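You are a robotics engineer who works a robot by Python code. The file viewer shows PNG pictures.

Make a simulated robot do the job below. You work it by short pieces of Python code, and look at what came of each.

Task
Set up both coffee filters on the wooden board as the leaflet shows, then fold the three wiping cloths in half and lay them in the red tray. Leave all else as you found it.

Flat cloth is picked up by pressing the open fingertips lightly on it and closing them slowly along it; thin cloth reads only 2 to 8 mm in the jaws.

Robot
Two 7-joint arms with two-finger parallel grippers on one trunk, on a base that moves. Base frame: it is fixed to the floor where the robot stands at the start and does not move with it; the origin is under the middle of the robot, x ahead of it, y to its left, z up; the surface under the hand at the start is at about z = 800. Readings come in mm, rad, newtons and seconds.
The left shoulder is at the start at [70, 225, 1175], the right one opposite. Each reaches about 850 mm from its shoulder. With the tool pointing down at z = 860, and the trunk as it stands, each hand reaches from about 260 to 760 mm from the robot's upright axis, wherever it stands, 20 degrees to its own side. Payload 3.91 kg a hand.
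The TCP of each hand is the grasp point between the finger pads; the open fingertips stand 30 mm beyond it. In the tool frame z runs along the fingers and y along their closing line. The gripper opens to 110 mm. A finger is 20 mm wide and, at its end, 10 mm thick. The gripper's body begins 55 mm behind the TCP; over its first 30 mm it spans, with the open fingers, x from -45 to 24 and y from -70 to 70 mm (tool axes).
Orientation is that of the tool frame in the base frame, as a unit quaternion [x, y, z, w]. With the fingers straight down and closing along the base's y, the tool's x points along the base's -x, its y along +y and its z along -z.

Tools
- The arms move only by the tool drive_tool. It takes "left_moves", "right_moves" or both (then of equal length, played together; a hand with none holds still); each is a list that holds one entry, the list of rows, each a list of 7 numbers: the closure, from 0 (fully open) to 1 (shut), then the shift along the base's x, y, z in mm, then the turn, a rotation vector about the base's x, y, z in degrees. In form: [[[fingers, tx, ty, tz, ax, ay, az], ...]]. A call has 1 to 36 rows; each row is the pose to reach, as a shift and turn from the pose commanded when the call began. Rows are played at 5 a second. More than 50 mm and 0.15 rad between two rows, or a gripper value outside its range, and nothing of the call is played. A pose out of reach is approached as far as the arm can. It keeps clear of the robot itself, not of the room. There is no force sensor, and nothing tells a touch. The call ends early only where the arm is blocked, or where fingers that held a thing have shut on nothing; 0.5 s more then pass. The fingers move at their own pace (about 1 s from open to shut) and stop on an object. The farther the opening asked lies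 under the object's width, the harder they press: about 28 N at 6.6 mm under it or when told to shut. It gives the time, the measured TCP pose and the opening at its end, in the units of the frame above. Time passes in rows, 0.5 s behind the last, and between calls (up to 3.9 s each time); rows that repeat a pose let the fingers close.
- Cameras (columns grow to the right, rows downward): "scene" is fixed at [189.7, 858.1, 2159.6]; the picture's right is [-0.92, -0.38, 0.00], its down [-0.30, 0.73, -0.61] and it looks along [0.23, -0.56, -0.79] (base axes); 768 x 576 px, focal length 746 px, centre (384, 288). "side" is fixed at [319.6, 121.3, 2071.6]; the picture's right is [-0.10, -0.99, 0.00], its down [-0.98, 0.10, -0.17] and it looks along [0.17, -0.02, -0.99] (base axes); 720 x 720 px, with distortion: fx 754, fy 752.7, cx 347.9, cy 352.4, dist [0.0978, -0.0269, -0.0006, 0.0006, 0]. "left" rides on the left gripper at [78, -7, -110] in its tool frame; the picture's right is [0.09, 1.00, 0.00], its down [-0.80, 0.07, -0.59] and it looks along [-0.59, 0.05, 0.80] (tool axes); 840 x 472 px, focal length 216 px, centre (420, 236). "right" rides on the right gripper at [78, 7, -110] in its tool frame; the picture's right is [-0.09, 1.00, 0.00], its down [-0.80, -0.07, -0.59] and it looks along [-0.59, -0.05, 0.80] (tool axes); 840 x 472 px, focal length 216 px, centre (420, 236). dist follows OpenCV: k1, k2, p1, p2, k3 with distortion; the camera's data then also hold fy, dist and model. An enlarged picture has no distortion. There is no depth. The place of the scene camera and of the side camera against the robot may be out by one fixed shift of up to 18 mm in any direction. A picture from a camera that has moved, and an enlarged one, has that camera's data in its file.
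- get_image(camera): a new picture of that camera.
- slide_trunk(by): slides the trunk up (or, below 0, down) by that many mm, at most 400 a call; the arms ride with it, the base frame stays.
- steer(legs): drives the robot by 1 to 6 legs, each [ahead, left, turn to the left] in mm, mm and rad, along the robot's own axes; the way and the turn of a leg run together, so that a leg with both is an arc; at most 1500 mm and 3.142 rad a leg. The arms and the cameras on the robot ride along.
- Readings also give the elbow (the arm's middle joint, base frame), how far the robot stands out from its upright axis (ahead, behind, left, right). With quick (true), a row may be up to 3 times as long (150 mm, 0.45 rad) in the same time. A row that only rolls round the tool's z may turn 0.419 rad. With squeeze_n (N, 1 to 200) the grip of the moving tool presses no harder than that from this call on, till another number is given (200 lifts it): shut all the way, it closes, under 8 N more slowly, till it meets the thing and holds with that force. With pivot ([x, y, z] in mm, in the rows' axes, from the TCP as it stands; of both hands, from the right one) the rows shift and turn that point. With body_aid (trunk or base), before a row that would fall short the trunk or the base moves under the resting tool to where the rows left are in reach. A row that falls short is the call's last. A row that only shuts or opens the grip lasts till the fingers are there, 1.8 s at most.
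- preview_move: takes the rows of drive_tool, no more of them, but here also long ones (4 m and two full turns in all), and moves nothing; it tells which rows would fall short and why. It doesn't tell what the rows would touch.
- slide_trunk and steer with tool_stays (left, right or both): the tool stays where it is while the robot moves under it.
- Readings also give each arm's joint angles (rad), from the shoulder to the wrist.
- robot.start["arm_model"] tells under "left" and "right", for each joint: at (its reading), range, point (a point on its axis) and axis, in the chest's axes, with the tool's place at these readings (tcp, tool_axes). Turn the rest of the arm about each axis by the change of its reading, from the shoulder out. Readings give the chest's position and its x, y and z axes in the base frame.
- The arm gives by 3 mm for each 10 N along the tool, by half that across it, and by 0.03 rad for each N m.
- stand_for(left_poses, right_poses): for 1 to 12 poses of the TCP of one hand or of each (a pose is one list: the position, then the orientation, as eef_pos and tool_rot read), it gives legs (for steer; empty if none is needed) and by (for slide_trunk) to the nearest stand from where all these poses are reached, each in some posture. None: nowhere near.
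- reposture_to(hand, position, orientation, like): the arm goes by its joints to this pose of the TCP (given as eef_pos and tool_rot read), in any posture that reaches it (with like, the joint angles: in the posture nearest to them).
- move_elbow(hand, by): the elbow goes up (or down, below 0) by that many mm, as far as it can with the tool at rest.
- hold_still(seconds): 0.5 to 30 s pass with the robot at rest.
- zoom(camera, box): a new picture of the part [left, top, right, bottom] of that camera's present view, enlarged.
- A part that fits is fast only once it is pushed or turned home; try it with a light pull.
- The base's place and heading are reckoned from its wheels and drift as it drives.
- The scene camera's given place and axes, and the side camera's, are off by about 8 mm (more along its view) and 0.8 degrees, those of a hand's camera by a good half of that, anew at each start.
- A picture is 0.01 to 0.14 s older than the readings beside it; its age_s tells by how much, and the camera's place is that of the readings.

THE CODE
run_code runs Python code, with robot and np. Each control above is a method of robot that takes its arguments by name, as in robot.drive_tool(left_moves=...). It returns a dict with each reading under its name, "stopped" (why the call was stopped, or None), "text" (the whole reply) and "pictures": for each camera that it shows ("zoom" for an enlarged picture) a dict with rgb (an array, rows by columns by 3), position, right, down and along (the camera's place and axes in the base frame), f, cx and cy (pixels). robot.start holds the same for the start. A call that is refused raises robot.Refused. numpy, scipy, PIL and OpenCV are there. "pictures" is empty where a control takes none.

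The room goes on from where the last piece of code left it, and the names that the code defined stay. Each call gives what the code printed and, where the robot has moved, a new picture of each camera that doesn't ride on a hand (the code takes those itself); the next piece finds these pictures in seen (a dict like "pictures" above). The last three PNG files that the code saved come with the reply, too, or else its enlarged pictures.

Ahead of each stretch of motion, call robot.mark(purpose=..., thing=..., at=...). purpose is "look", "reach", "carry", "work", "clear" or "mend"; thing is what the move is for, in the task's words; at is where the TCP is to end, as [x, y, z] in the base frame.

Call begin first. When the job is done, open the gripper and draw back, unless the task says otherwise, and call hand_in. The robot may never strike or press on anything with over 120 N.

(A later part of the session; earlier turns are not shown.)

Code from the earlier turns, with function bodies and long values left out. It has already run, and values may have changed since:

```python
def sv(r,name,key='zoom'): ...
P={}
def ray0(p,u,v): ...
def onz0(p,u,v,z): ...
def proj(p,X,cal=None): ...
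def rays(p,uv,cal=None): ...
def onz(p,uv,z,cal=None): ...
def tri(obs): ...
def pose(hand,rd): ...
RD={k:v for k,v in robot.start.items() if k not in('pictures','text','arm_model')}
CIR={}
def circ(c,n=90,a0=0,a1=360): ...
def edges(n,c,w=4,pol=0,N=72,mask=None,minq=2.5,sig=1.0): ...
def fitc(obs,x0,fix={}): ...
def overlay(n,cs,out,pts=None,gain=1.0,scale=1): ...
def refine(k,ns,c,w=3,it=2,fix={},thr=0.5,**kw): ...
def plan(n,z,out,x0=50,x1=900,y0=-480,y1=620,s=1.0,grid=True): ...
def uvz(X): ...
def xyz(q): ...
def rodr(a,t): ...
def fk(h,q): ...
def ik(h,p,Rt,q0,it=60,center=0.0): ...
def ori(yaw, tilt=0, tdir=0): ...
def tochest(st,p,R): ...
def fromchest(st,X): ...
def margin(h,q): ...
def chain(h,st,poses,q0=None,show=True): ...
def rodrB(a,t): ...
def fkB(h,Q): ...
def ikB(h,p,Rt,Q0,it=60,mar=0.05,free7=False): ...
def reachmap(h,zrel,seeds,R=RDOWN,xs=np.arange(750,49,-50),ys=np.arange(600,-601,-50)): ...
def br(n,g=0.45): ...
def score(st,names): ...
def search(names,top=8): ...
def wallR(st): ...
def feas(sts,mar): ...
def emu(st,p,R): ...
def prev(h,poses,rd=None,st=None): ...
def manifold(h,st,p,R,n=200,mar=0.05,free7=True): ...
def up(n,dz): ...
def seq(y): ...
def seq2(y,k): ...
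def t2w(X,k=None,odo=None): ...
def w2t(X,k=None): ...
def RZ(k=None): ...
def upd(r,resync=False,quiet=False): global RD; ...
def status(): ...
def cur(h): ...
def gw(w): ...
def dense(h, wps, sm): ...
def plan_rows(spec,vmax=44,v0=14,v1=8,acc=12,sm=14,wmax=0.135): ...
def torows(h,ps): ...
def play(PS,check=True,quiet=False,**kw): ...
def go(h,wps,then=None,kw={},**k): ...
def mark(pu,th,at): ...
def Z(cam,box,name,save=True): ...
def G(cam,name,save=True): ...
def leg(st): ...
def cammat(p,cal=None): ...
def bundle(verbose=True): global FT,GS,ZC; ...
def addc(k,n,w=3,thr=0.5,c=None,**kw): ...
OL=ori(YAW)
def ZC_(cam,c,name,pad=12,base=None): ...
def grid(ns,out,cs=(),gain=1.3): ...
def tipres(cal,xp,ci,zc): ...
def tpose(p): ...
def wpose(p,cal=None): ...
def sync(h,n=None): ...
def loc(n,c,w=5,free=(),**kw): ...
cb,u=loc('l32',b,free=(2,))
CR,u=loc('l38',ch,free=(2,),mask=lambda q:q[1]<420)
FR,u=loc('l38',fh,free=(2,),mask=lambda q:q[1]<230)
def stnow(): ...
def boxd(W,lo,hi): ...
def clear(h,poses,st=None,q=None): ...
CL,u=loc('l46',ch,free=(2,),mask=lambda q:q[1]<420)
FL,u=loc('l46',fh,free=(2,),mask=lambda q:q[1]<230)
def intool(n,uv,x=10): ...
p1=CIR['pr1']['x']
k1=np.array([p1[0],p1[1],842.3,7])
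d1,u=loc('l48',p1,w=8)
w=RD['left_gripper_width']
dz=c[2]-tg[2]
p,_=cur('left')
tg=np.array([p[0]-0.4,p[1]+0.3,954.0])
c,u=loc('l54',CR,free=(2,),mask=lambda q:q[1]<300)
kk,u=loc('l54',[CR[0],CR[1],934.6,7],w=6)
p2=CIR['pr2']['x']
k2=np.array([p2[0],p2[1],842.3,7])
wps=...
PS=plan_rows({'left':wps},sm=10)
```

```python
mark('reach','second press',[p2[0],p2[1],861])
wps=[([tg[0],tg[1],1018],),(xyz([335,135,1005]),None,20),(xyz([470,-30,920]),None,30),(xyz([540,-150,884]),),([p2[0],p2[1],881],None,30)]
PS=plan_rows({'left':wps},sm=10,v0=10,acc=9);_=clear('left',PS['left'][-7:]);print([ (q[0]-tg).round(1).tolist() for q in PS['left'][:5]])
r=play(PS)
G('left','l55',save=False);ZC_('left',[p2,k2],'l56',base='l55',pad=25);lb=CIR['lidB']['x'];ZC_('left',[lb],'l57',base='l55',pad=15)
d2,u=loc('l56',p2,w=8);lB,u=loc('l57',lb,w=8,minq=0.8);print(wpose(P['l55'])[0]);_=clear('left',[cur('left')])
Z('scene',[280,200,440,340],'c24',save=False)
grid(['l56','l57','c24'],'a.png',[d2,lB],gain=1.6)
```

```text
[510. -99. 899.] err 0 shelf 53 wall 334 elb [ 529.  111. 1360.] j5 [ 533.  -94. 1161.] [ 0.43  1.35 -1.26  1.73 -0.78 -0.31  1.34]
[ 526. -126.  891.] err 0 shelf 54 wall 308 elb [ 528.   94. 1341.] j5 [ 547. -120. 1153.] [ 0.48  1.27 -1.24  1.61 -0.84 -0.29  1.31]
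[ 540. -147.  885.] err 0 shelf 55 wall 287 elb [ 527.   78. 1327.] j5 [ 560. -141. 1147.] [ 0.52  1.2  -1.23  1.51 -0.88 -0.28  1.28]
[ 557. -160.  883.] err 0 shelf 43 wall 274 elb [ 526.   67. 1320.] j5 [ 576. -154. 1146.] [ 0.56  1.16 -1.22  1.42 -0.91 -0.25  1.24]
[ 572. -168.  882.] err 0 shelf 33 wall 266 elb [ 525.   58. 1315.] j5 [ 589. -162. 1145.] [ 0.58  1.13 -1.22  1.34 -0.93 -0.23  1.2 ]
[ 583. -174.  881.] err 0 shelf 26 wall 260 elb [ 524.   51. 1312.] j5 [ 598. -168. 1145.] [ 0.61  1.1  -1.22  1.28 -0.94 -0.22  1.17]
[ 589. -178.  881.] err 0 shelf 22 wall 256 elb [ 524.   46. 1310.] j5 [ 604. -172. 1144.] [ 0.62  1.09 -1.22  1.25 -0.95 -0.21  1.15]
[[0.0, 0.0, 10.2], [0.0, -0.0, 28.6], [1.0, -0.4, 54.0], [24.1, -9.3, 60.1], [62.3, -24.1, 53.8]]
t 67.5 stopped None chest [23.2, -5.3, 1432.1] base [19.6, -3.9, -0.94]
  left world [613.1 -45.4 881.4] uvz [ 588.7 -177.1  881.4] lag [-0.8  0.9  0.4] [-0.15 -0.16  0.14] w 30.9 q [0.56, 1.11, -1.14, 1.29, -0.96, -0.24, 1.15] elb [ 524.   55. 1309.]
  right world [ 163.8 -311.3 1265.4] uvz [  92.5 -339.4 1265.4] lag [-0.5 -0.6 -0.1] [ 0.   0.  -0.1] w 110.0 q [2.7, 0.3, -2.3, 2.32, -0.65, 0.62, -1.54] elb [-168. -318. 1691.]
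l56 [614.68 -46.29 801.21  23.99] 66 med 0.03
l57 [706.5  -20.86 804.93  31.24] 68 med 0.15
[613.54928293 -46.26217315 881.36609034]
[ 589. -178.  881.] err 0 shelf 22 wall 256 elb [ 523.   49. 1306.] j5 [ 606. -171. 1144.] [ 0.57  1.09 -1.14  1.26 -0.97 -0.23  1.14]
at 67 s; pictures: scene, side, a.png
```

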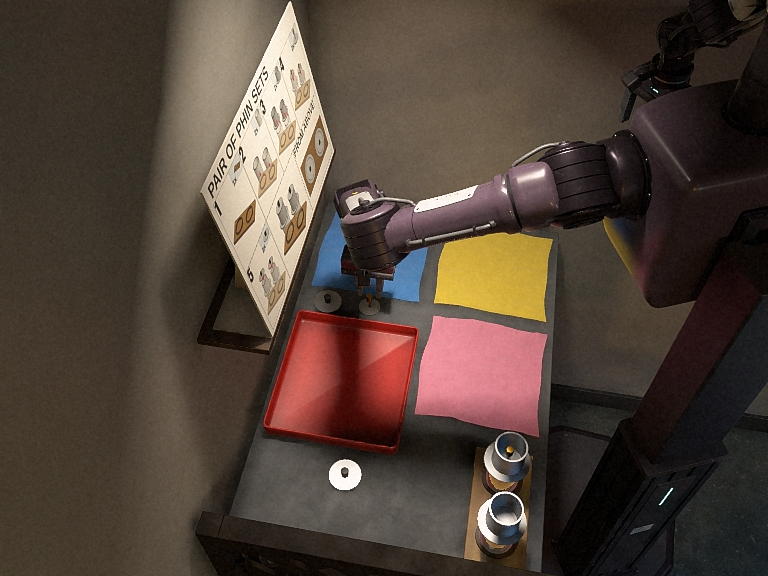

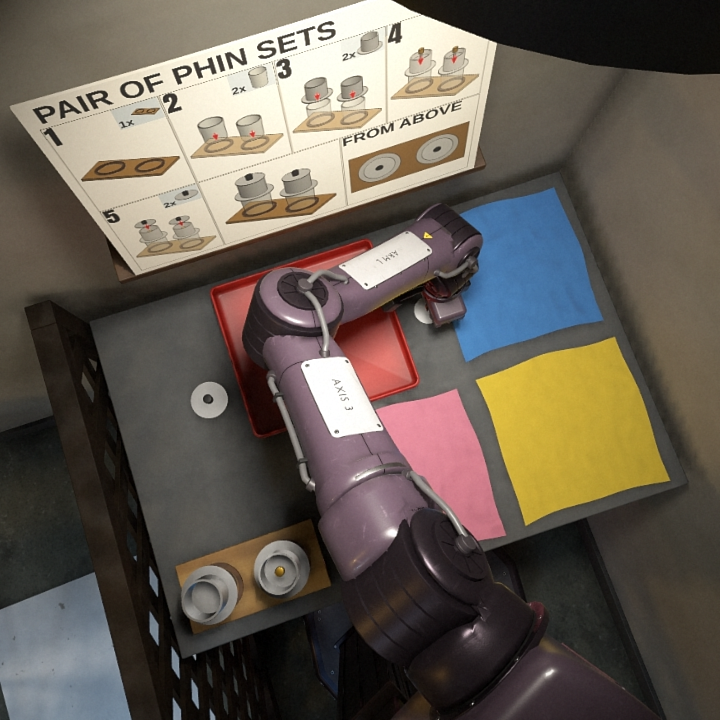

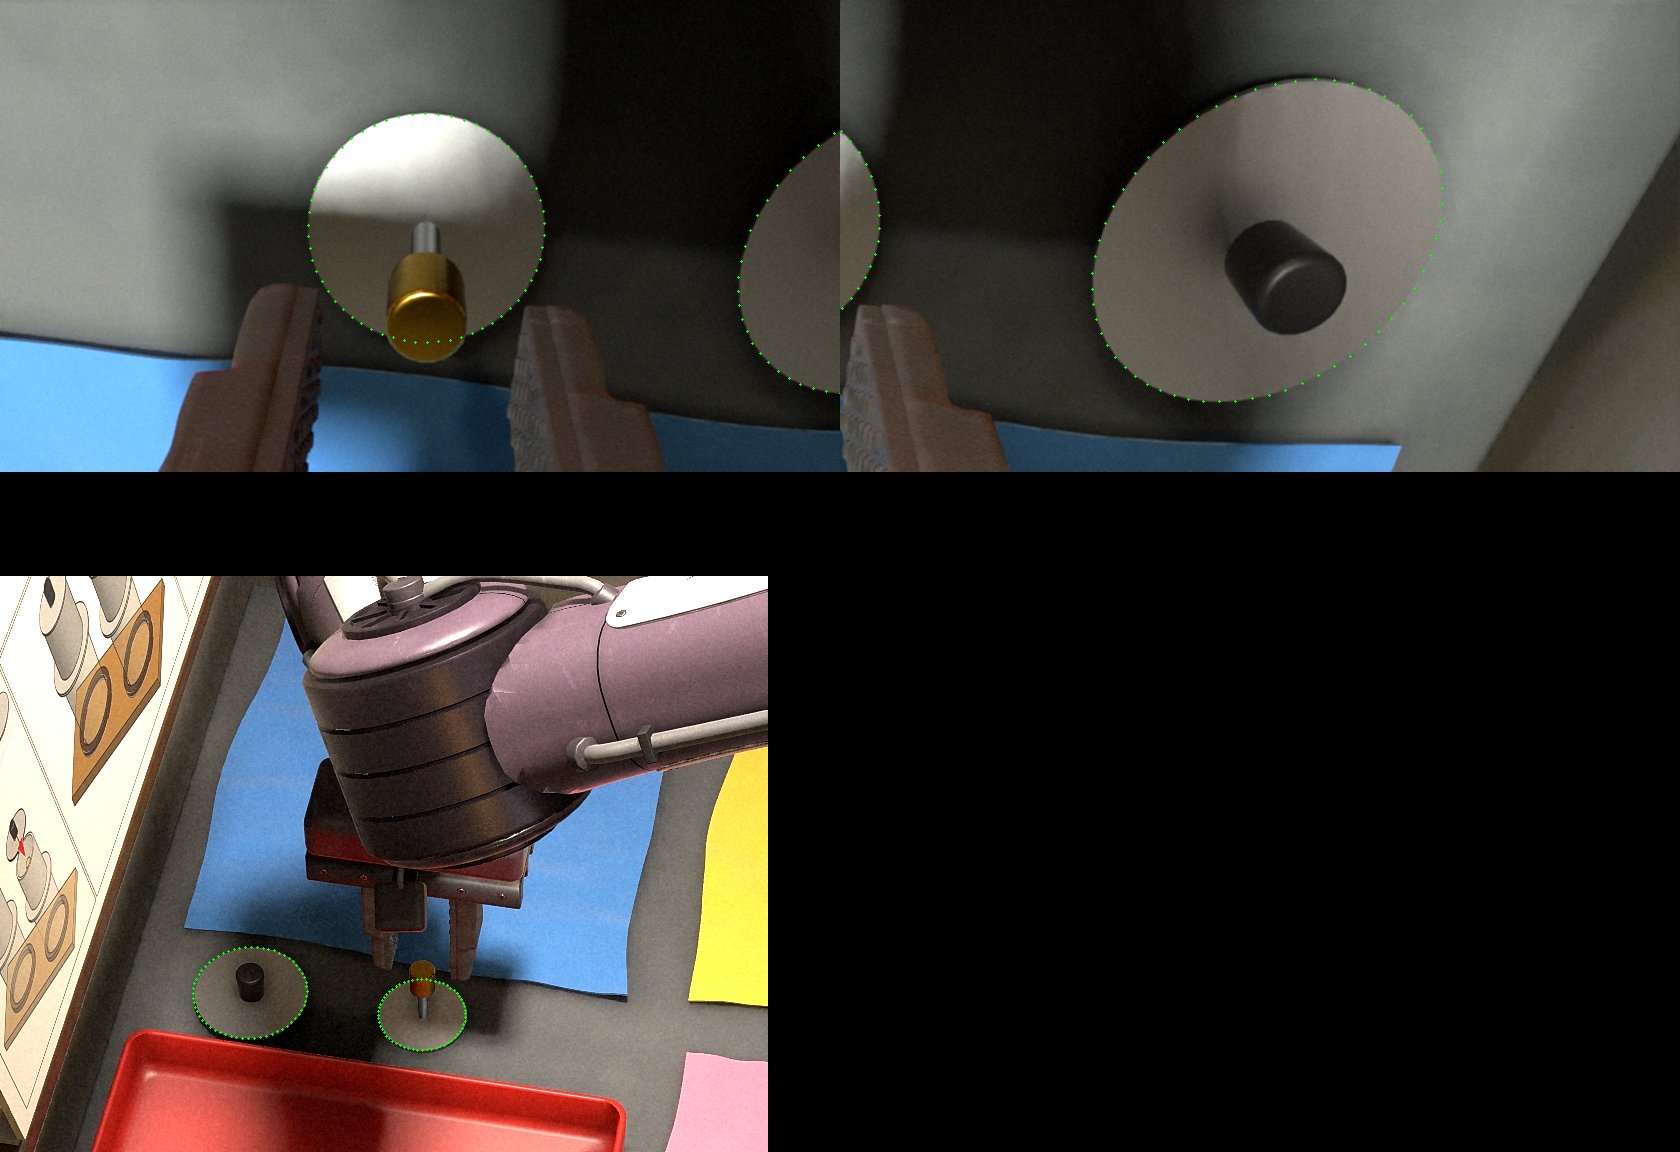

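```python
sync('left','l55')
r=go('left',[([d2[0],d2[1],861.5],None,27)],then=0,sm=5,vmax=18,kw=dict(squeeze_n=12,quiet=True))
w=RD['left_gripper_width'];print(w)
G('left','l58',save=False);ZC_('left',[p2,k2],'l59',base='l58',pad=15);tg=wpose(P['l58'])[0]
c,u=loc('l59',d2,mask=lambda q:q[1]<260);dz=c[2]-tg[2];print('in hand',(c[:3]-tg).round(1))
if 10<w<16:
    mark('carry','second press',[CL[0],CL[1],954])
    wps=[([d2[0],d2[1],880],),(xyz([525,-172,912]),),(xyz([440,20,990]),),(xyz([365,215,1028]),),([CL[0],CL[1],1028],),([CL[0],CL[1],1018],)]
    r=go('left',wps,sm=10,vmax=42)
    if r:
        G('left','l60',save=False);t=wpose(P['l60'])[0];print(t);dh=[t[0],t[1],t[2]+dz,24];ZC_('left',[dh,CL,FL],'l61',base='l60',pad=15);Z('scene',[450,430,560,560],'c25',save=False)
        c2,u2=loc('l61',dh,mask=lambda q:q[1]<330);c3,u3=loc('l61',CL,mask=lambda q:q[1]<330);print(CL)
        grid(['l61','c25'],'a.png',[c2,c3],gain=1.5)
```

```text
sync left [-0.4  0.   0.4] [-0.23 -0.14  0.16]
3 rows
13.0
l59 [614.55 -45.78 801.21  23.99] 42 med 0.04
in hand [ -0.2  -0.  -60. ]
20 rows
t 73.7 stopped None chest [21.2, -2.9, 1432.9] base [19.5, -3.9, -0.94]
  left world [ 193.   346.1 1018.4] uvz [ 263.3  296.2 1018.4] lag [-0.2  0.4  0.4] [ 0.16  0.07 -0.02] w 13.0 q [-0.5, 1.44, -2.14, 2.08, 1.18, -0.34, 0.61] elb [ 502.  182. 1388.]
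  right world [ 163.9 -311.2 1265.4] uvz [  92.6 -339.3 1265.4] lag [-0.4 -0.5 -0.1] [ 0.   0.  -0.1] w 110.0 q [2.7, 0.29, -2.31, 2.31, -0.65, 0.62, -1.55] elb [-167. -319. 1691.]
[ 193.35001626  345.3017778  1018.59926712]
l61 [193.28 345.19 958.65  24.  ] 30 med 0.10
l61 [192.94 345.69 948.89  29.  ] 29 med 0.06
[193.12641767 345.70757605 948.89049682  28.99999922]
at 74 s; pictures: scene, side, a.png
```

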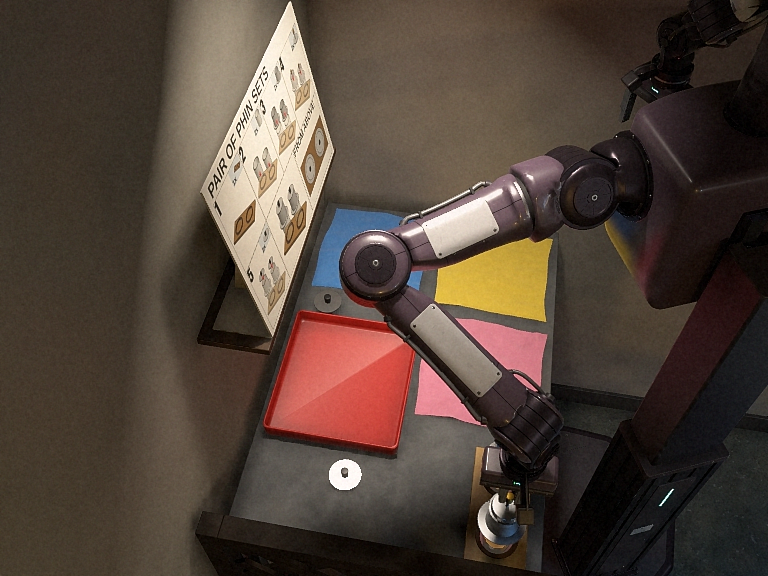

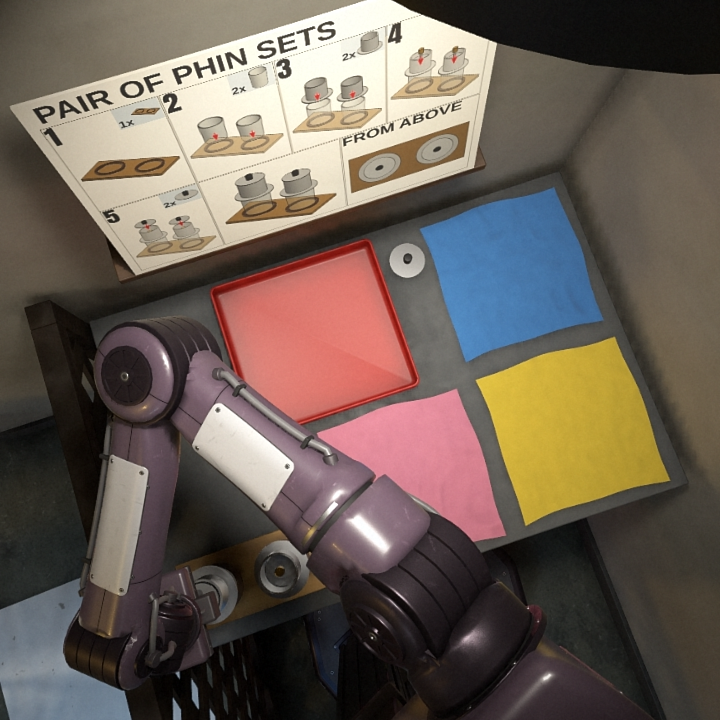

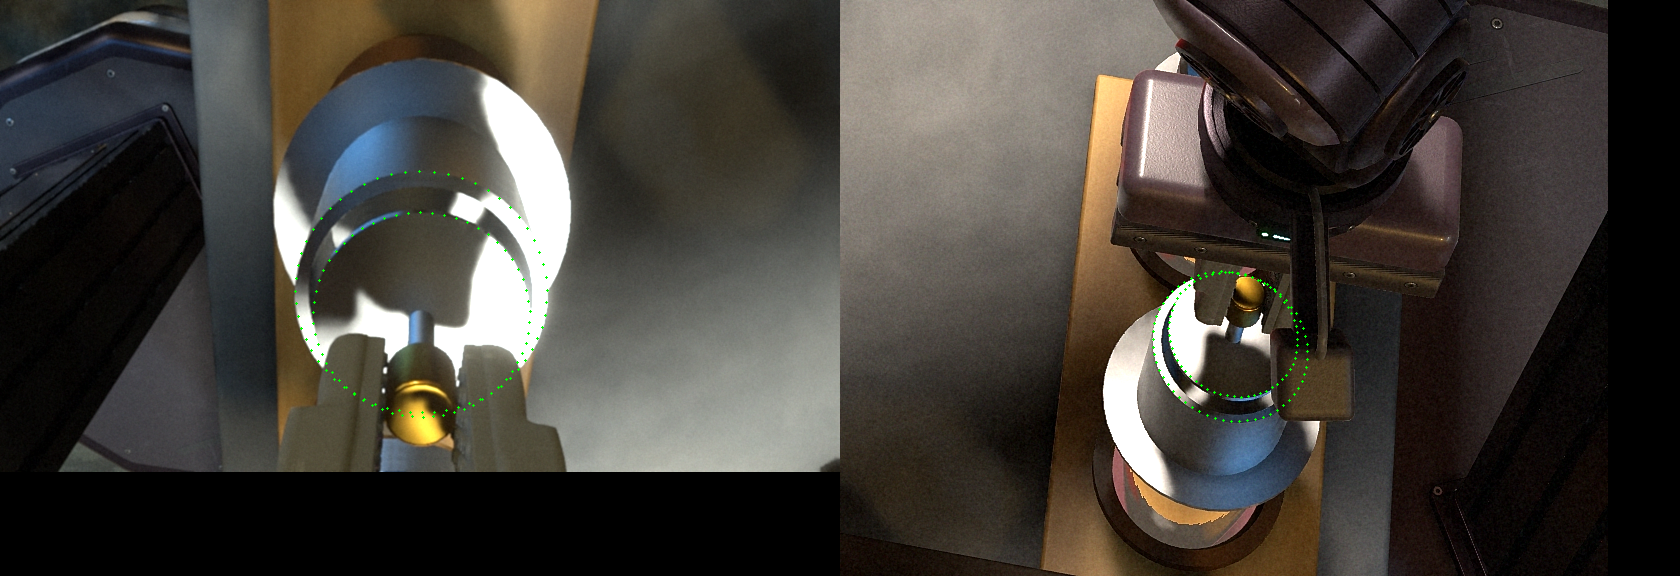

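```python
p,_=cur('left');tg=np.array([p[0]-0.3,p[1]+0.5,953.4])
r=go('left',[(tg,)],then=20,v0=8,v1=4,acc=5,vmax=14,kw=dict(quiet=True));print(RD['left_gripper_width'])
G('left','l62',save=False);ZC_('left',[CL,FL],'l63',base='l62',pad=10);print(wpose(P['l62'])[0])
CL2,u=loc('l63',CL,free=(2,),mask=lambda q:q[1]<300);kk,u=loc('l63',[CL[0],CL[1],935.3,7],w=6)
la=CIR['lidA']['x'];ka=np.array([la[0],la[1],822.6,7])
if abs(CL2[2]-949)<1.5 and np.hypot(*(CL2-CL)[:2])<2:
    mark('reach','lid',[la[0],la[1],839])
    wps=[([tg[0],tg[1],1016],),(xyz([345,278,1000]),None,22),([la[0]-8,la[1],890],None,32),([la[0],la[1],866],)]
    r=go('left',wps,sm=10,v0=10,acc=10)
    G('left','l64',save=False);ZC_('left',[la,ka],'l65',base='l64',pad=20);Z('scene',[450,410,560,560],'c26',save=False)
    dA,u=loc('l65',la,w=8,free=(2,));print(wpose(P['l64'])[0])
    grid(['l63','l65','c26'],'a.png',[CL2,kk,dA,CR,[dA[0],dA[1],822.6,7]],gain=1.4)
```

```text
8 rows
20.0
[193.4236777  346.60291147 953.58950716]
l63 [192.74 346.06 950.46  29.  ] 17 med 0.03
l63 [192.5 345.7 935.3   7. ] 44 med 0.20
14 rows
t 79.2 stopped None chest [22.5, -3.2, 1432.9] base [19.6, -3.9, -0.94]
  left world [496.3 342.6 866.4] uvz [558.7 227.1 866.4] lag [-0.5  1.1  0.4] [ 0.17 -0.09  0.14] w 33.0 q [-0.15, 1.55, -1.61, 1.43, 0.2, 0.12, 1.17] elb [ 520.  155. 1408.]
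  right world [ 163.7 -311.1 1265.5] uvz [  92.5 -339.1 1265.5] lag [-0.6 -0.4  0. ] [ 0.   0.  -0.1] w 110.0 q [2.7, 0.3, -2.31, 2.31, -0.65, 0.61, -1.55] elb [-168. -319. 1691.]
l65 [497.07 341.44 805.61  31.1 ] 56 med 0.03
[496.68433374 341.86769662 866.33133501]
at 79 s; pictures: scene, side, a.png
```

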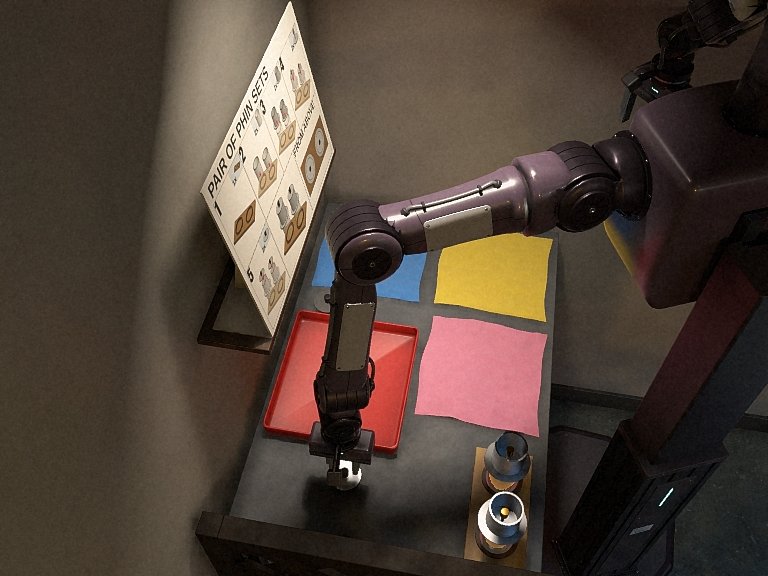

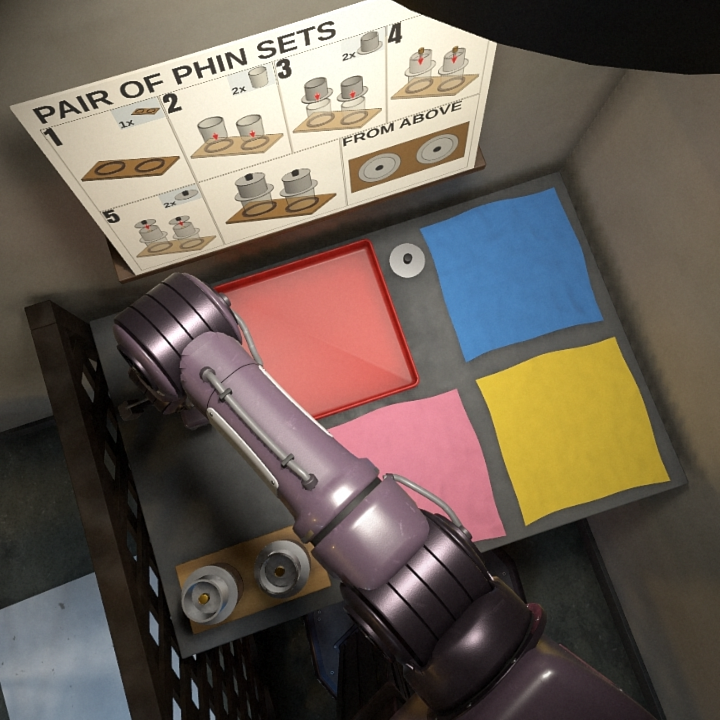

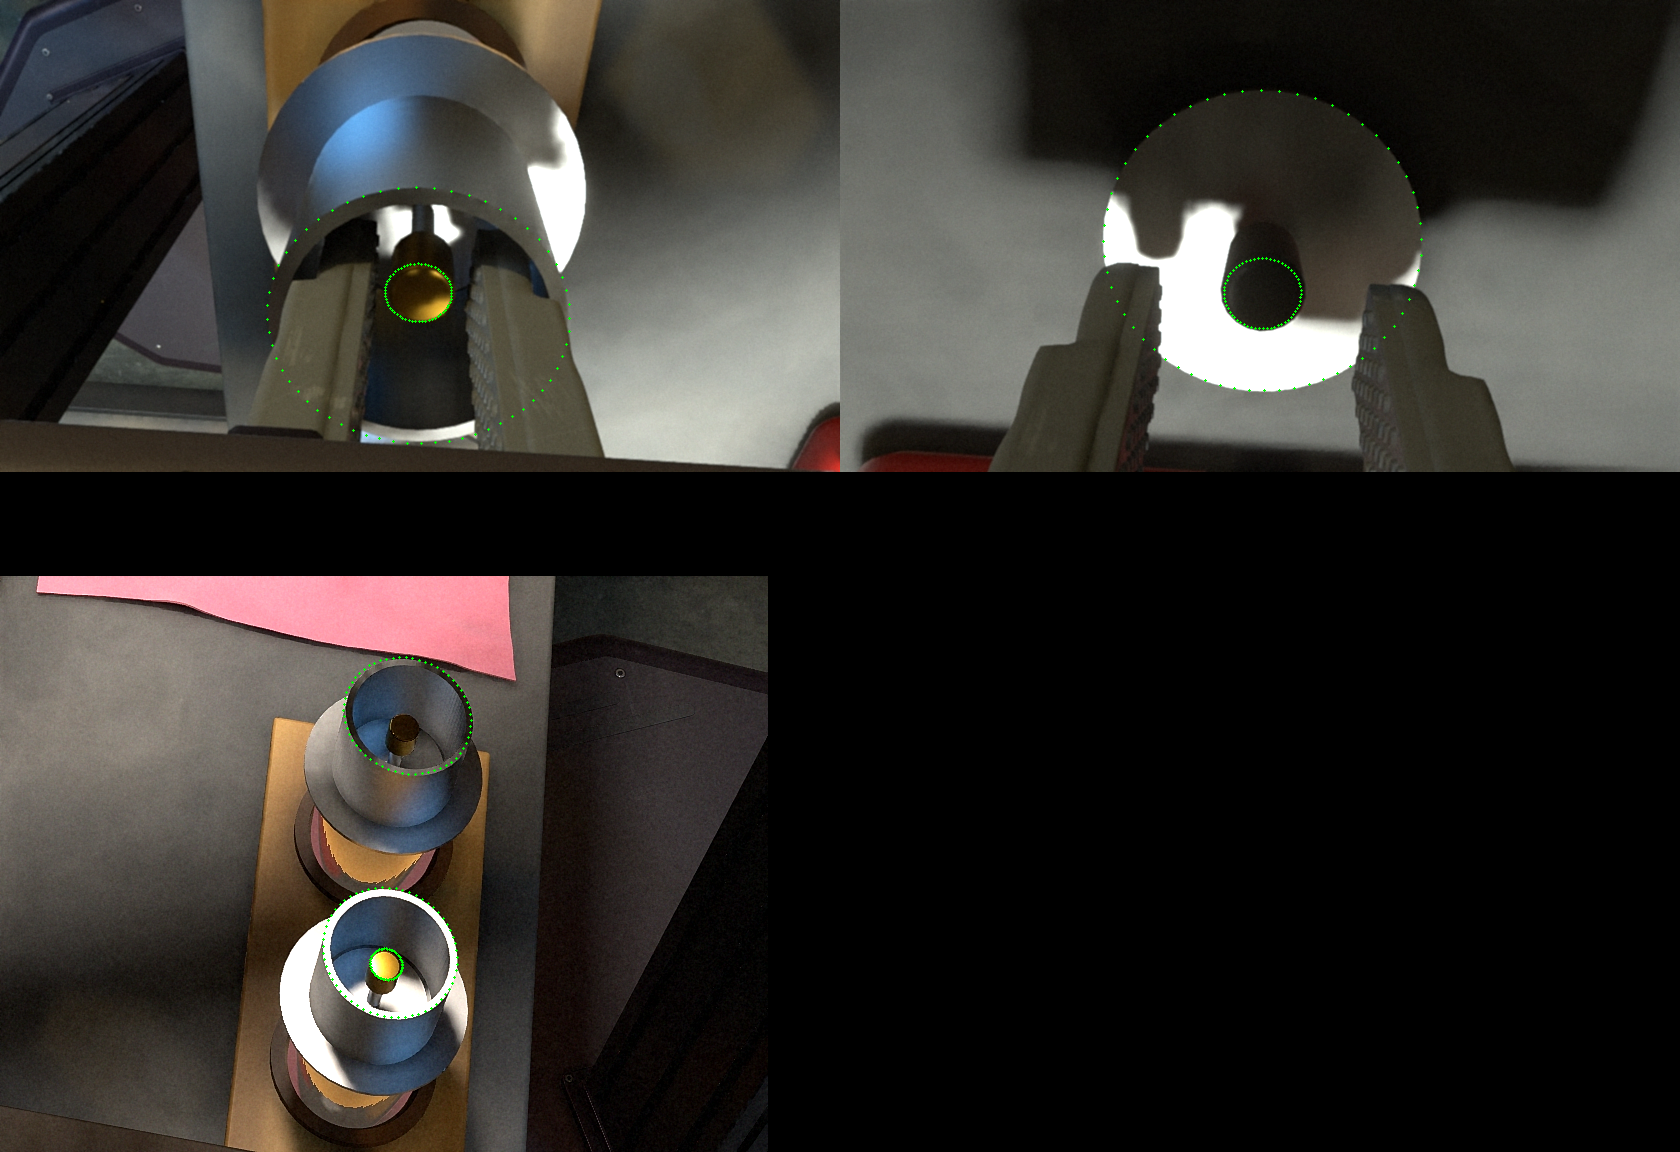

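```python
sync('left','l64')
r=go('left',[([dA[0],dA[1],839],None,28)],then=0,sm=5,vmax=18,kw=dict(squeeze_n=12,quiet=True))
w=RD['left_gripper_width'];print(w)
G('left','l66',save=False);ZC_('left',[dA],'l67',base='l66',pad=10);tg=wpose(P['l66'])[0]
c,u=loc('l67',dA,mask=lambda q:q[1]<260,minq=1);dz=c[2]-tg[2];print('in hand',(c[:3]-tg).round(1))
if 10<w<17:
    mark('carry','lid',[CL[0],CL[1],984])
    wps=[([dA[0],dA[1],880],),(xyz([370,270,1012]),),([CL[0],CL[1],1012],),([CL[0],CL[1],999],)]
    r=go('left',wps,sm=14,vmax=42)
    if r:
        G('left','l68',save=False);t=wpose(P['l68'])[0];print(t);dh=[t[0],t[1],t[2]+dz,31.1];ZC_('left',[dh,CL,FL],'l69',base='l68',pad=10);Z('scene',[450,430,560,560],'c27',save=False)
        c2,u2=loc('l69',dh,mask=lambda q:q[1]<350,minq=1);c3,u3=loc('l69',FL,mask=lambda q:q[1]<250);print(CL,FL)
        grid(['l69','c27'],'a.png',[c2,c3,CL],gain=1.3)
```

```text
sync left [-0.1  0.3  0.3] [ 0.13 -0.09  0.01]
4 rows
14.6
l67 [497.38 340.88 805.61  31.1 ] 36 med 0.04
in hand [  0.   -0.3 -33.4]
13 rows
t 84.4 stopped None chest [21.3, -2.8, 1432.9] base [19.6, -3.9, -0.94]
  left world [193.2 346.3 999. ] uvz [263.5 296.3 999. ] lag [0.  0.6 0. ] [0.1  0.25 0.13] w 14.6 q [-0.52, 1.41, -2.07, 2.03, 1.13, -0.36, 0.64] elb [ 500.  184. 1380.]
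  right world [ 164.  -310.9 1265.5] uvz [  92.8 -339.  1265.5] lag [-0.3 -0.2  0. ] [ 0.   0.  -0.1] w 110.0 q [2.7, 0.29, -2.3, 2.31, -0.65, 0.62, -1.55] elb [-167. -319. 1691.]
[193.42075961 345.45756296 999.12118858]
l69 [193.3  345.5  965.71  31.1 ] 34 med 0.10
l69 [192.34 346.03 892.99  42.  ] 43 med 0.17
[193.12641767 345.70757605 948.89049682  28.99999922] [192.83438573 346.10887601 892.98626974  41.99999816]
at 84 s; pictures: scene, side, a.png
```

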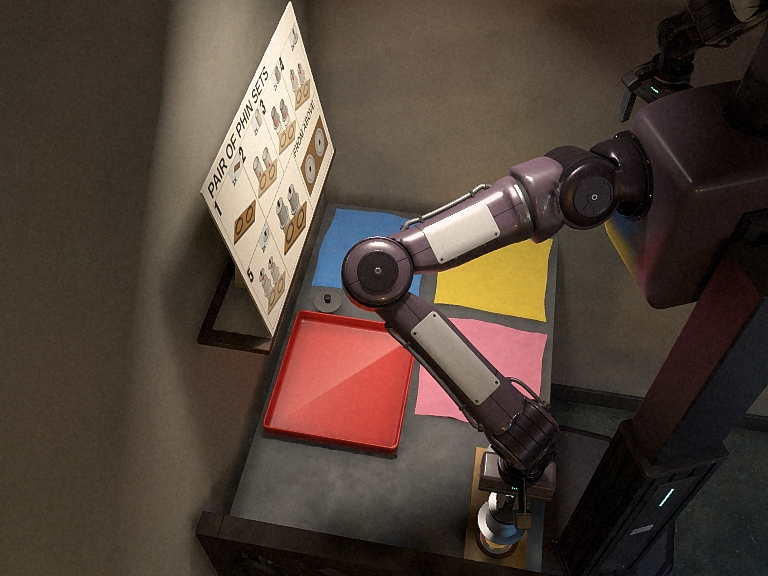

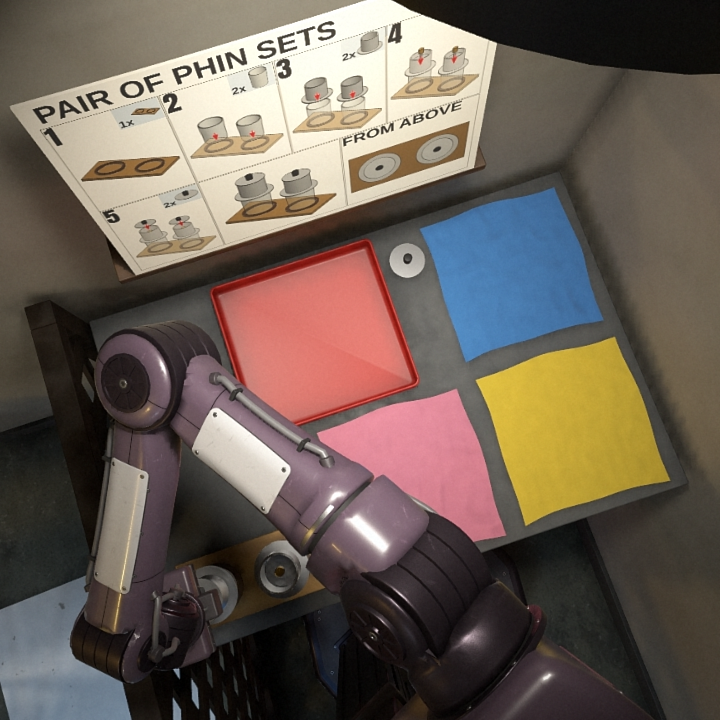

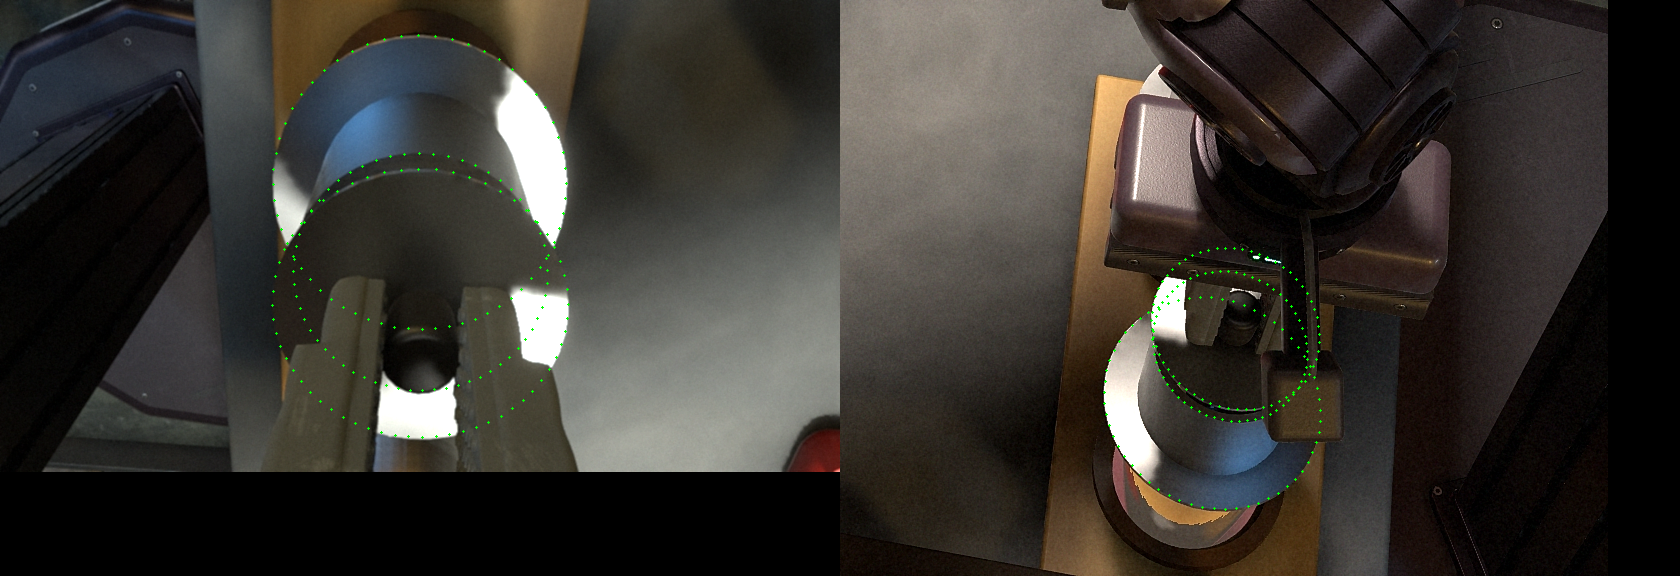

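```python
p,_=cur('left');tg=np.array([p[0]-0.6,p[1]+0.2,983.6])
r=go('left',[(tg,)],then=28,v0=6,v1=4,acc=4,kw=dict(quiet=True));print(RD['left_gripper_width'])
G('left','l70',save=False);dh=[CL[0],CL[1],950.6,31.1];ZC_('left',[dh,FL],'l71',base='l70',pad=10);print(wpose(P['l70'])[0])
LL,u=loc('l71',dh,free=(2,),mask=lambda q:q[1]<330,minq=1);grid(['l71'],'a.png',[LL,FL])
for yaw,tilt in((-10,0),(-10,15),(-10,22),(-30,22)):
    o=ori(yaw,tilt,yaw);zt=o.apply([0,0,1]);tip=np.array([lB[0],lB[1],811]);tc=tip-30*zt
    print('yaw',yaw,'tilt',tilt)
    ps=[(xyz([400,150,1000]),OL),(xyz([480,-30,930]),ori((yaw-77)/2,tilt/2,yaw)),(xyz([560,-150,880]),o),(tc+[-30,0,26],o),(tc+[0,0,24],o),(tc,o)]
    _=clear('left',ps)
```

```text
4 rows
28.6
[193.30869105 345.50389236 983.56546999]
l71 [193.33 345.41 951.05  31.1 ] 36 med 0.05
yaw -10 tilt 0
[ 400.  150. 1000.] err 0 shelf 68 wall 545 elb [ 514.  134. 1530.] j5 [ 420.  162. 1261.] [-0.16  1.96 -1.67  2.3   0.26 -0.31  1.02]
[480. -30. 930.] err 0 shelf 55 wall 403 elb [ 527.  143. 1421.] j5 [ 504.  -25. 1191.] [ 0.13  1.58 -1.14  1.98 -0.6  -0.33  1.95]
[ 560. -150.  880.] err 0 shelf 41 wall 286 elb [ 516.   83. 1307.] j5 [ 581. -141. 1141.] [ 0.36  1.14 -0.97  1.41 -0.95 -0.31  2.33]
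[ 656. -167.  867.] err 0 shelf -2 wall 269 elb [ 511.   27. 1284.] j5 [ 666. -157. 1131.] [ 0.57  0.96 -1.    0.87 -1.01 -0.19  2.01]
[ 685. -173.  865.] err 0 shelf -10 wall 262 elb [ 505.   -9. 1279.] j5 [ 692. -165. 1129.] [ 0.68  0.86 -1.03  0.61 -1.02 -0.14  1.87]
[ 685. -173.  841.] err 0 shelf 9 wall 260 elb [ 491.  -39. 1266.] j5 [ 689. -168. 1106.] [ 0.72  0.75 -1.07  0.39 -0.98 -0.09  1.78]
yaw -10 tilt 15
[ 400.  150. 1000.] err 0 shelf 68 wall 545 elb [ 514.  134. 1530.] j5 [ 420.  162. 1261.] [-0.16  1.96 -1.67  2.3   0.26 -0.31  1.02]
[480. -30. 930.] err 0 shelf 56 wall 415 elb [ 526.  145. 1424.] j5 [ 483.   -9. 1188.] [ 0.13  1.6  -1.22  2.04 -0.44 -0.49  1.92]
[ 560. -150.  880.] err 0 shelf 63 wall 305 elb [ 519.  103. 1323.] j5 [ 534. -110. 1133.] [ 0.29  1.22 -1.08  1.6  -0.62 -0.55  2.36]
[ 649. -164.  866.] err 0 shelf 33 wall 291 elb [ 516.   76. 1303.] j5 [ 609. -123. 1121.] [ 0.4   1.12 -1.05  1.24 -0.66 -0.37  2.17]
[ 678. -170.  864.] err 0 shelf 19 wall 284 elb [ 515.   61. 1295.] j5 [ 633. -130. 1119.] [ 0.46  1.07 -1.05  1.1  -0.68 -0.31  2.09]
[ 678. -170.  840.] err 0 shelf 34 wall 284 elb [ 507.   49. 1280.] j5 [ 631. -130. 1095.] [ 0.46  1.   -1.07  0.99 -0.64 -0.29  2.05]
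yaw -10 tilt 22
[ 400.  150. 1000.] err 0 shelf 68 wall 545 elb [ 514.  134. 1530.] j5 [ 420.  162. 1261.] [-0.16  1.96 -1.67  2.3   0.26 -0.31  1.02]
[480. -30. 930.] err 0 shelf 56 wall 420 elb [ 526.  146. 1424.] j5 [ 473.   -0. 1185.] [ 0.13  1.6  -1.26  2.06 -0.35 -0.56  1.89]
[ 560. -150.  880.] err 0 shelf 64 wall 313 elb [ 518.  108. 1325.] j5 [ 514.  -94. 1123.] [ 0.27  1.24 -1.14  1.66 -0.44 -0.67  2.32]
[ 646. -162.  865.] err 0 shelf 52 wall 301 elb [ 516.   88. 1308.] j5 [ 584. -107. 1110.] [ 0.36  1.16 -1.11  1.34 -0.48 -0.47  2.18]
[ 675. -169.  863.] err 0 shelf 38 wall 294 elb [ 515.   76. 1301.] j5 [ 608. -114. 1109.] [ 0.4   1.11 -1.1   1.21 -0.5  -0.4   2.12]
[ 675. -169.  839.] err 0 shelf 51 wall 294 elb [ 508.   65. 1284.] j5 [ 606. -114. 1085.] [ 0.4   1.04 -1.11  1.11 -0.46 -0.38  2.08]
yaw -30 tilt 22
[ 400.  150. 1000.] err 0 shelf 68 wall 545 elb [ 514.  134. 1530.] j5 [ 420.  162. 1261.] [-0.16  1.96 -1.67  2.3   0.26 -0.31  1.02]
[480. -30. 930.] err 0 shelf 57 wall 430 elb [ 525.  147. 1433.] j5 [ 477.   14. 1185.] [ 0.09  1.63 -1.27  2.05 -0.24 -0.49  1.67]
[ 560. -150.  880.] err 0 shelf 62 wall 334 elb [ 520.  118. 1338.] j5 [ 521.  -68. 1122.] [ 0.23  1.29 -1.15  1.66 -0.29 -0.51  1.93]
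[ 648. -159.  865.] err 0 shelf 45 wall 325 elb [ 518.   99. 1319.] j5 [ 593.  -81. 1110.] [ 0.32  1.2  -1.12  1.34 -0.37 -0.29  1.83]
[ 677. -166.  863.] err 0 shelf 31 wall 318 elb [ 517.   87. 1309.] j5 [ 618.  -89. 1108.] [ 0.37  1.16 -1.11  1.2  -0.41 -0.23  1.78]
[ 677. -166.  839.] err 0 shelf 44 wall 318 elb [ 510.   76. 1292.] j5 [ 616.  -90. 1084.] [ 0.37  1.08 -1.12  1.1  -0.38 -0.2   1.74]
at 86 s; pictures: scene, side, a.png
```

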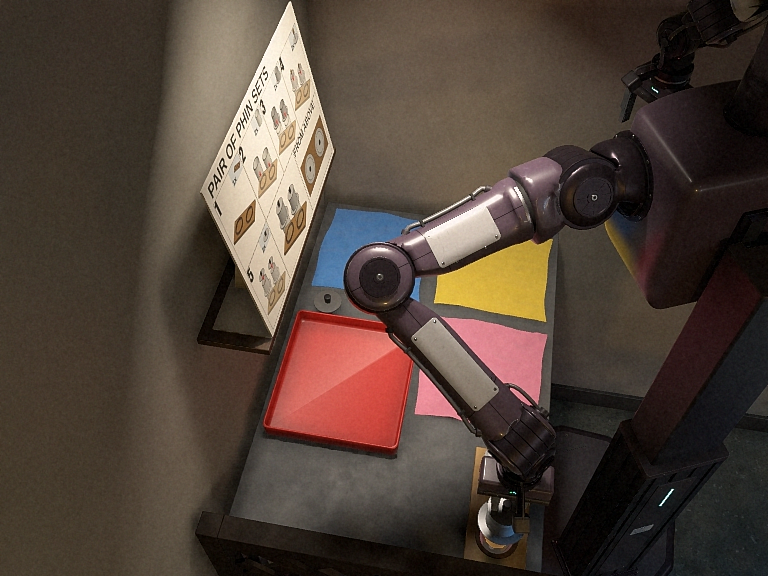

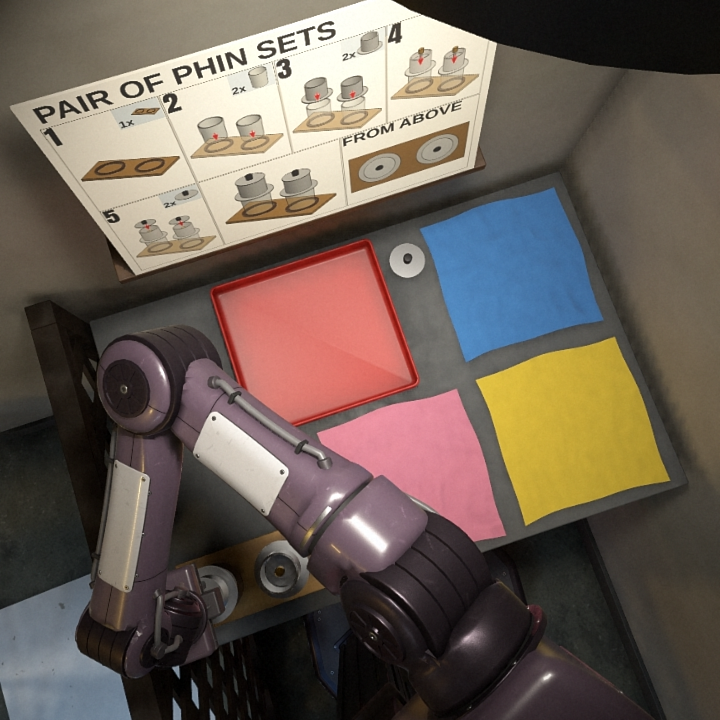

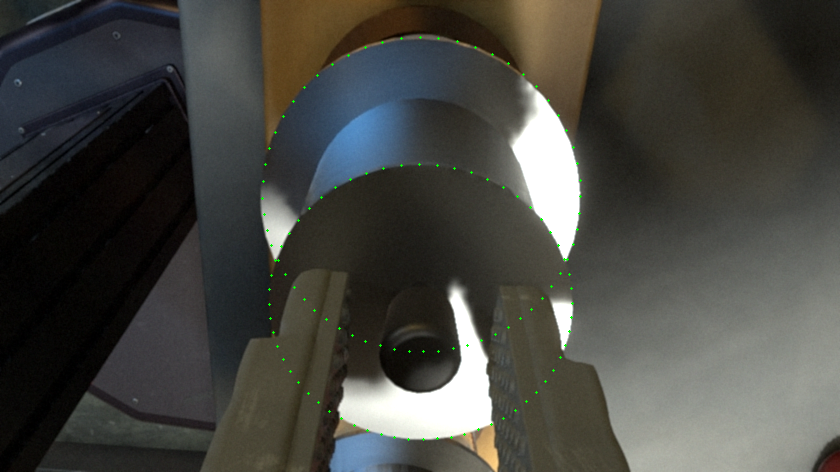

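```python
OB_=ori(-20,20,-20);zt=OB_.apply([0,0,1]);tipB=np.array([lB[0],lB[1],811.5]);tcB=tipB-30*zt
wps=[([tg[0],tg[1],1018],),(xyz([365,200,1012]),ori(-65,4,-40),32),(xyz([480,-30,925]),ori(-40,13,-25)),(xyz([600,-150,872]),OB_),(tcB+[0,0,25],OB_)]
for y2 in(-20,-50,-77):
    o2=ori(y2,20,y2);z2=o2.apply([0,0,1]);t2=np.array([CR[0],CR[1],957])-30*z2
    print(y2,prev('left',[(w2t(w[0]),RZ().inv()*(w[1] if len(w)>1 else OL)) for w in wps+[(tcB,OB_),(xyz([560,-160,890]),OB_),(xyz([380,90,1010]),o2),(t2+[0,0,28],o2),(t2,o2),(t2+[0,0,45],o2)]]))
    _=clear('left',[(t2+[0,0,28],o2),(t2,o2)])
PS=plan_rows({'left':wps},sm=12,v0=12,acc=10);_=clear('left',PS['left'][-7:])
```

```text
-20 left hand would fall short: row 11 (row 11: joint 1, 5 at its end (1 is at the shoulder); short by 20.0 mm and 0.0 rad; another posture of the arm reaches the last pose; with body_aid the robot looks for a place from which the rows are in reach)
[ 255.  188. 1013.] err 10 shelf 136 wall 656 elb [ 447.  245. 1373.] j5 [ 189.  260. 1250.] [-1.12  1.19 -1.34  2.19  1.44 -0.37  1.09]
[255. 188. 985.] err 0 shelf 148 wall 658 elb [ 435.  252. 1360.] j5 [ 184.  264. 1224.] [-1.08  1.13 -1.31  2.11  1.4  -0.4   1.11]
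-50 every row is in reach
[ 259.  191. 1013.] err 0 shelf 106 wall 624 elb [ 476.  213. 1367.] j5 [ 223.  287. 1256.] [-0.81  1.3  -1.73  2.14  1.44 -0.23  0.79]
[259. 191. 985.] err 0 shelf 112 wall 627 elb [ 470.  216. 1355.] j5 [ 225.  289. 1227.] [-0.77  1.26 -1.7   2.06  1.37 -0.28  0.84]
-77 every row is in reach
[ 264.  192. 1013.] err 0 shelf 81 wall 595 elb [ 501.  184. 1383.] j5 [ 268.  291. 1259.] [-0.49  1.42 -2.05  2.14  1.29 -0.13  0.52]
[264. 192. 985.] err 0 shelf 86 wall 597 elb [ 496.  186. 1368.] j5 [ 270.  293. 1229.] [-0.45  1.37 -2.01  2.06  1.25 -0.17  0.57]
[ 565. -115.  887.] err 0 shelf 57 wall 354 elb [ 525.  123. 1360.] j5 [ 531.  -56. 1137.] [ 0.28  1.37 -1.23  1.7  -0.37 -0.48  2.07]
[ 589. -139.  877.] err 0 shelf 59 wall 331 elb [ 523.  110. 1339.] j5 [ 547.  -77. 1125.] [ 0.32  1.29 -1.2   1.58 -0.41 -0.46  2.1 ]
[ 614. -153.  871.] err 0 shelf 59 wall 318 elb [ 521.  100. 1327.] j5 [ 566.  -90. 1119.] [ 0.35  1.23 -1.18  1.47 -0.43 -0.43  2.08]
[ 638. -159.  868.] err 0 shelf 47 wall 312 elb [ 521.   92. 1321.] j5 [ 586.  -97. 1117.] [ 0.38  1.2  -1.17  1.37 -0.46 -0.37  2.05]
[ 656. -163.  867.] err 0 shelf 37 wall 308 elb [ 520.   85. 1316.] j5 [ 601. -102. 1115.] [ 0.41  1.18 -1.16  1.29 -0.48 -0.33  2.02]
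[ 669. -166.  865.] err 0 shelf 31 wall 305 elb [ 520.   80. 1312.] j5 [ 612. -105. 1114.] [ 0.43  1.15 -1.16  1.23 -0.49 -0.31  1.99]
[ 677. -168.  865.] err 0 shelf 28 wall 303 elb [ 519.   76. 1309.] j5 [ 618. -107. 1114.] [ 0.44  1.14 -1.16  1.2  -0.5  -0.29  1.98]
at 86 s; pictures: scene, side
```

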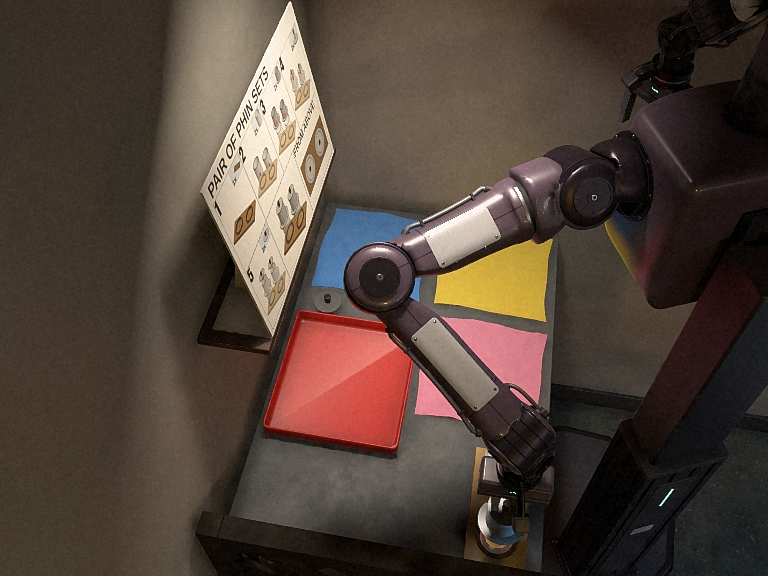

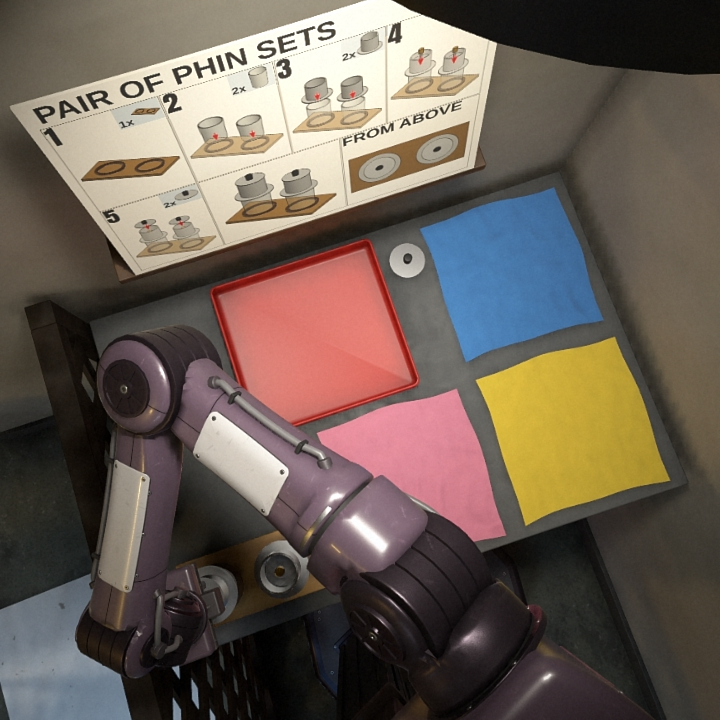

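```python
hd=np.array([zt[0],zt[1],0])/np.hypot(*zt[:2]);tcB=tipB+1.5*hd-30*zt
wps[-1]=(tcB+[0,0,24],OB_)
mark('reach','second lid',tcB)
r=go('left',wps,sm=12,v0=12,acc=10)
G('left','l72',save=False);kb=[lB[0],lB[1],822.6,7.5];ZC_('left',[lB,kb],'l73',base='l72',pad=20);Z('scene',[450,410,560,560],'c28',save=False)
dB,u=loc('l73',[lB[0],lB[1],805.6,31.1],w=8,free=(2,),minq=1);t,R=wpose(P['l72']);print(t,tcB);_=clear('left',[cur('left'),(tcB,OB_)])
grid(['l73','c28'],'a.png',[dB,[dB[0],dB[1],822.6,7.5],LL,CR],gain=1.5)
```

```text
21 rows
t 90.1 stopped None chest [23.4, -5.0, 1432.4] base [19.6, -3.9, -0.94]
  left world [697.8 -17.7 862.7] uvz [ 677.5 -168.3  862.7] lag [-0.4  0.2 -0.9] [ 0.14  0.17 -0.15] w 31.5 q [0.42, 1.15, -1.14, 1.22, -0.5, -0.3, 1.97] elb [ 520.   78. 1310.]
  right world [ 163.9 -311.2 1265.4] uvz [  92.6 -339.3 1265.4] lag [-0.4 -0.5 -0.1] [ 0.   0.  -0.1] w 110.0 q [2.7, 0.3, -2.3, 2.32, -0.65, 0.62, -1.54] elb [-168. -318. 1691.]
l73 [707.22 -20.24 805.49  31.1 ] 62 med 0.05
[697.69854513 -18.15113792 862.70957168] [698.27061903 -17.8603387  839.69077862]
[ 678. -169.  864.] err 0 shelf 27 wall 302 elb [ 520.   75. 1308.] j5 [ 620. -108. 1113.] [ 0.42  1.14 -1.14  1.2  -0.5  -0.29  1.97]
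[ 678. -169.  840.] err 0 shelf 40 wall 302 elb [ 513.   65. 1291.] j5 [ 618. -108. 1089.] [ 0.42  1.07 -1.15  1.1  -0.46 -0.27  1.93]
at 90 s; pictures: scene, side, a.png
```

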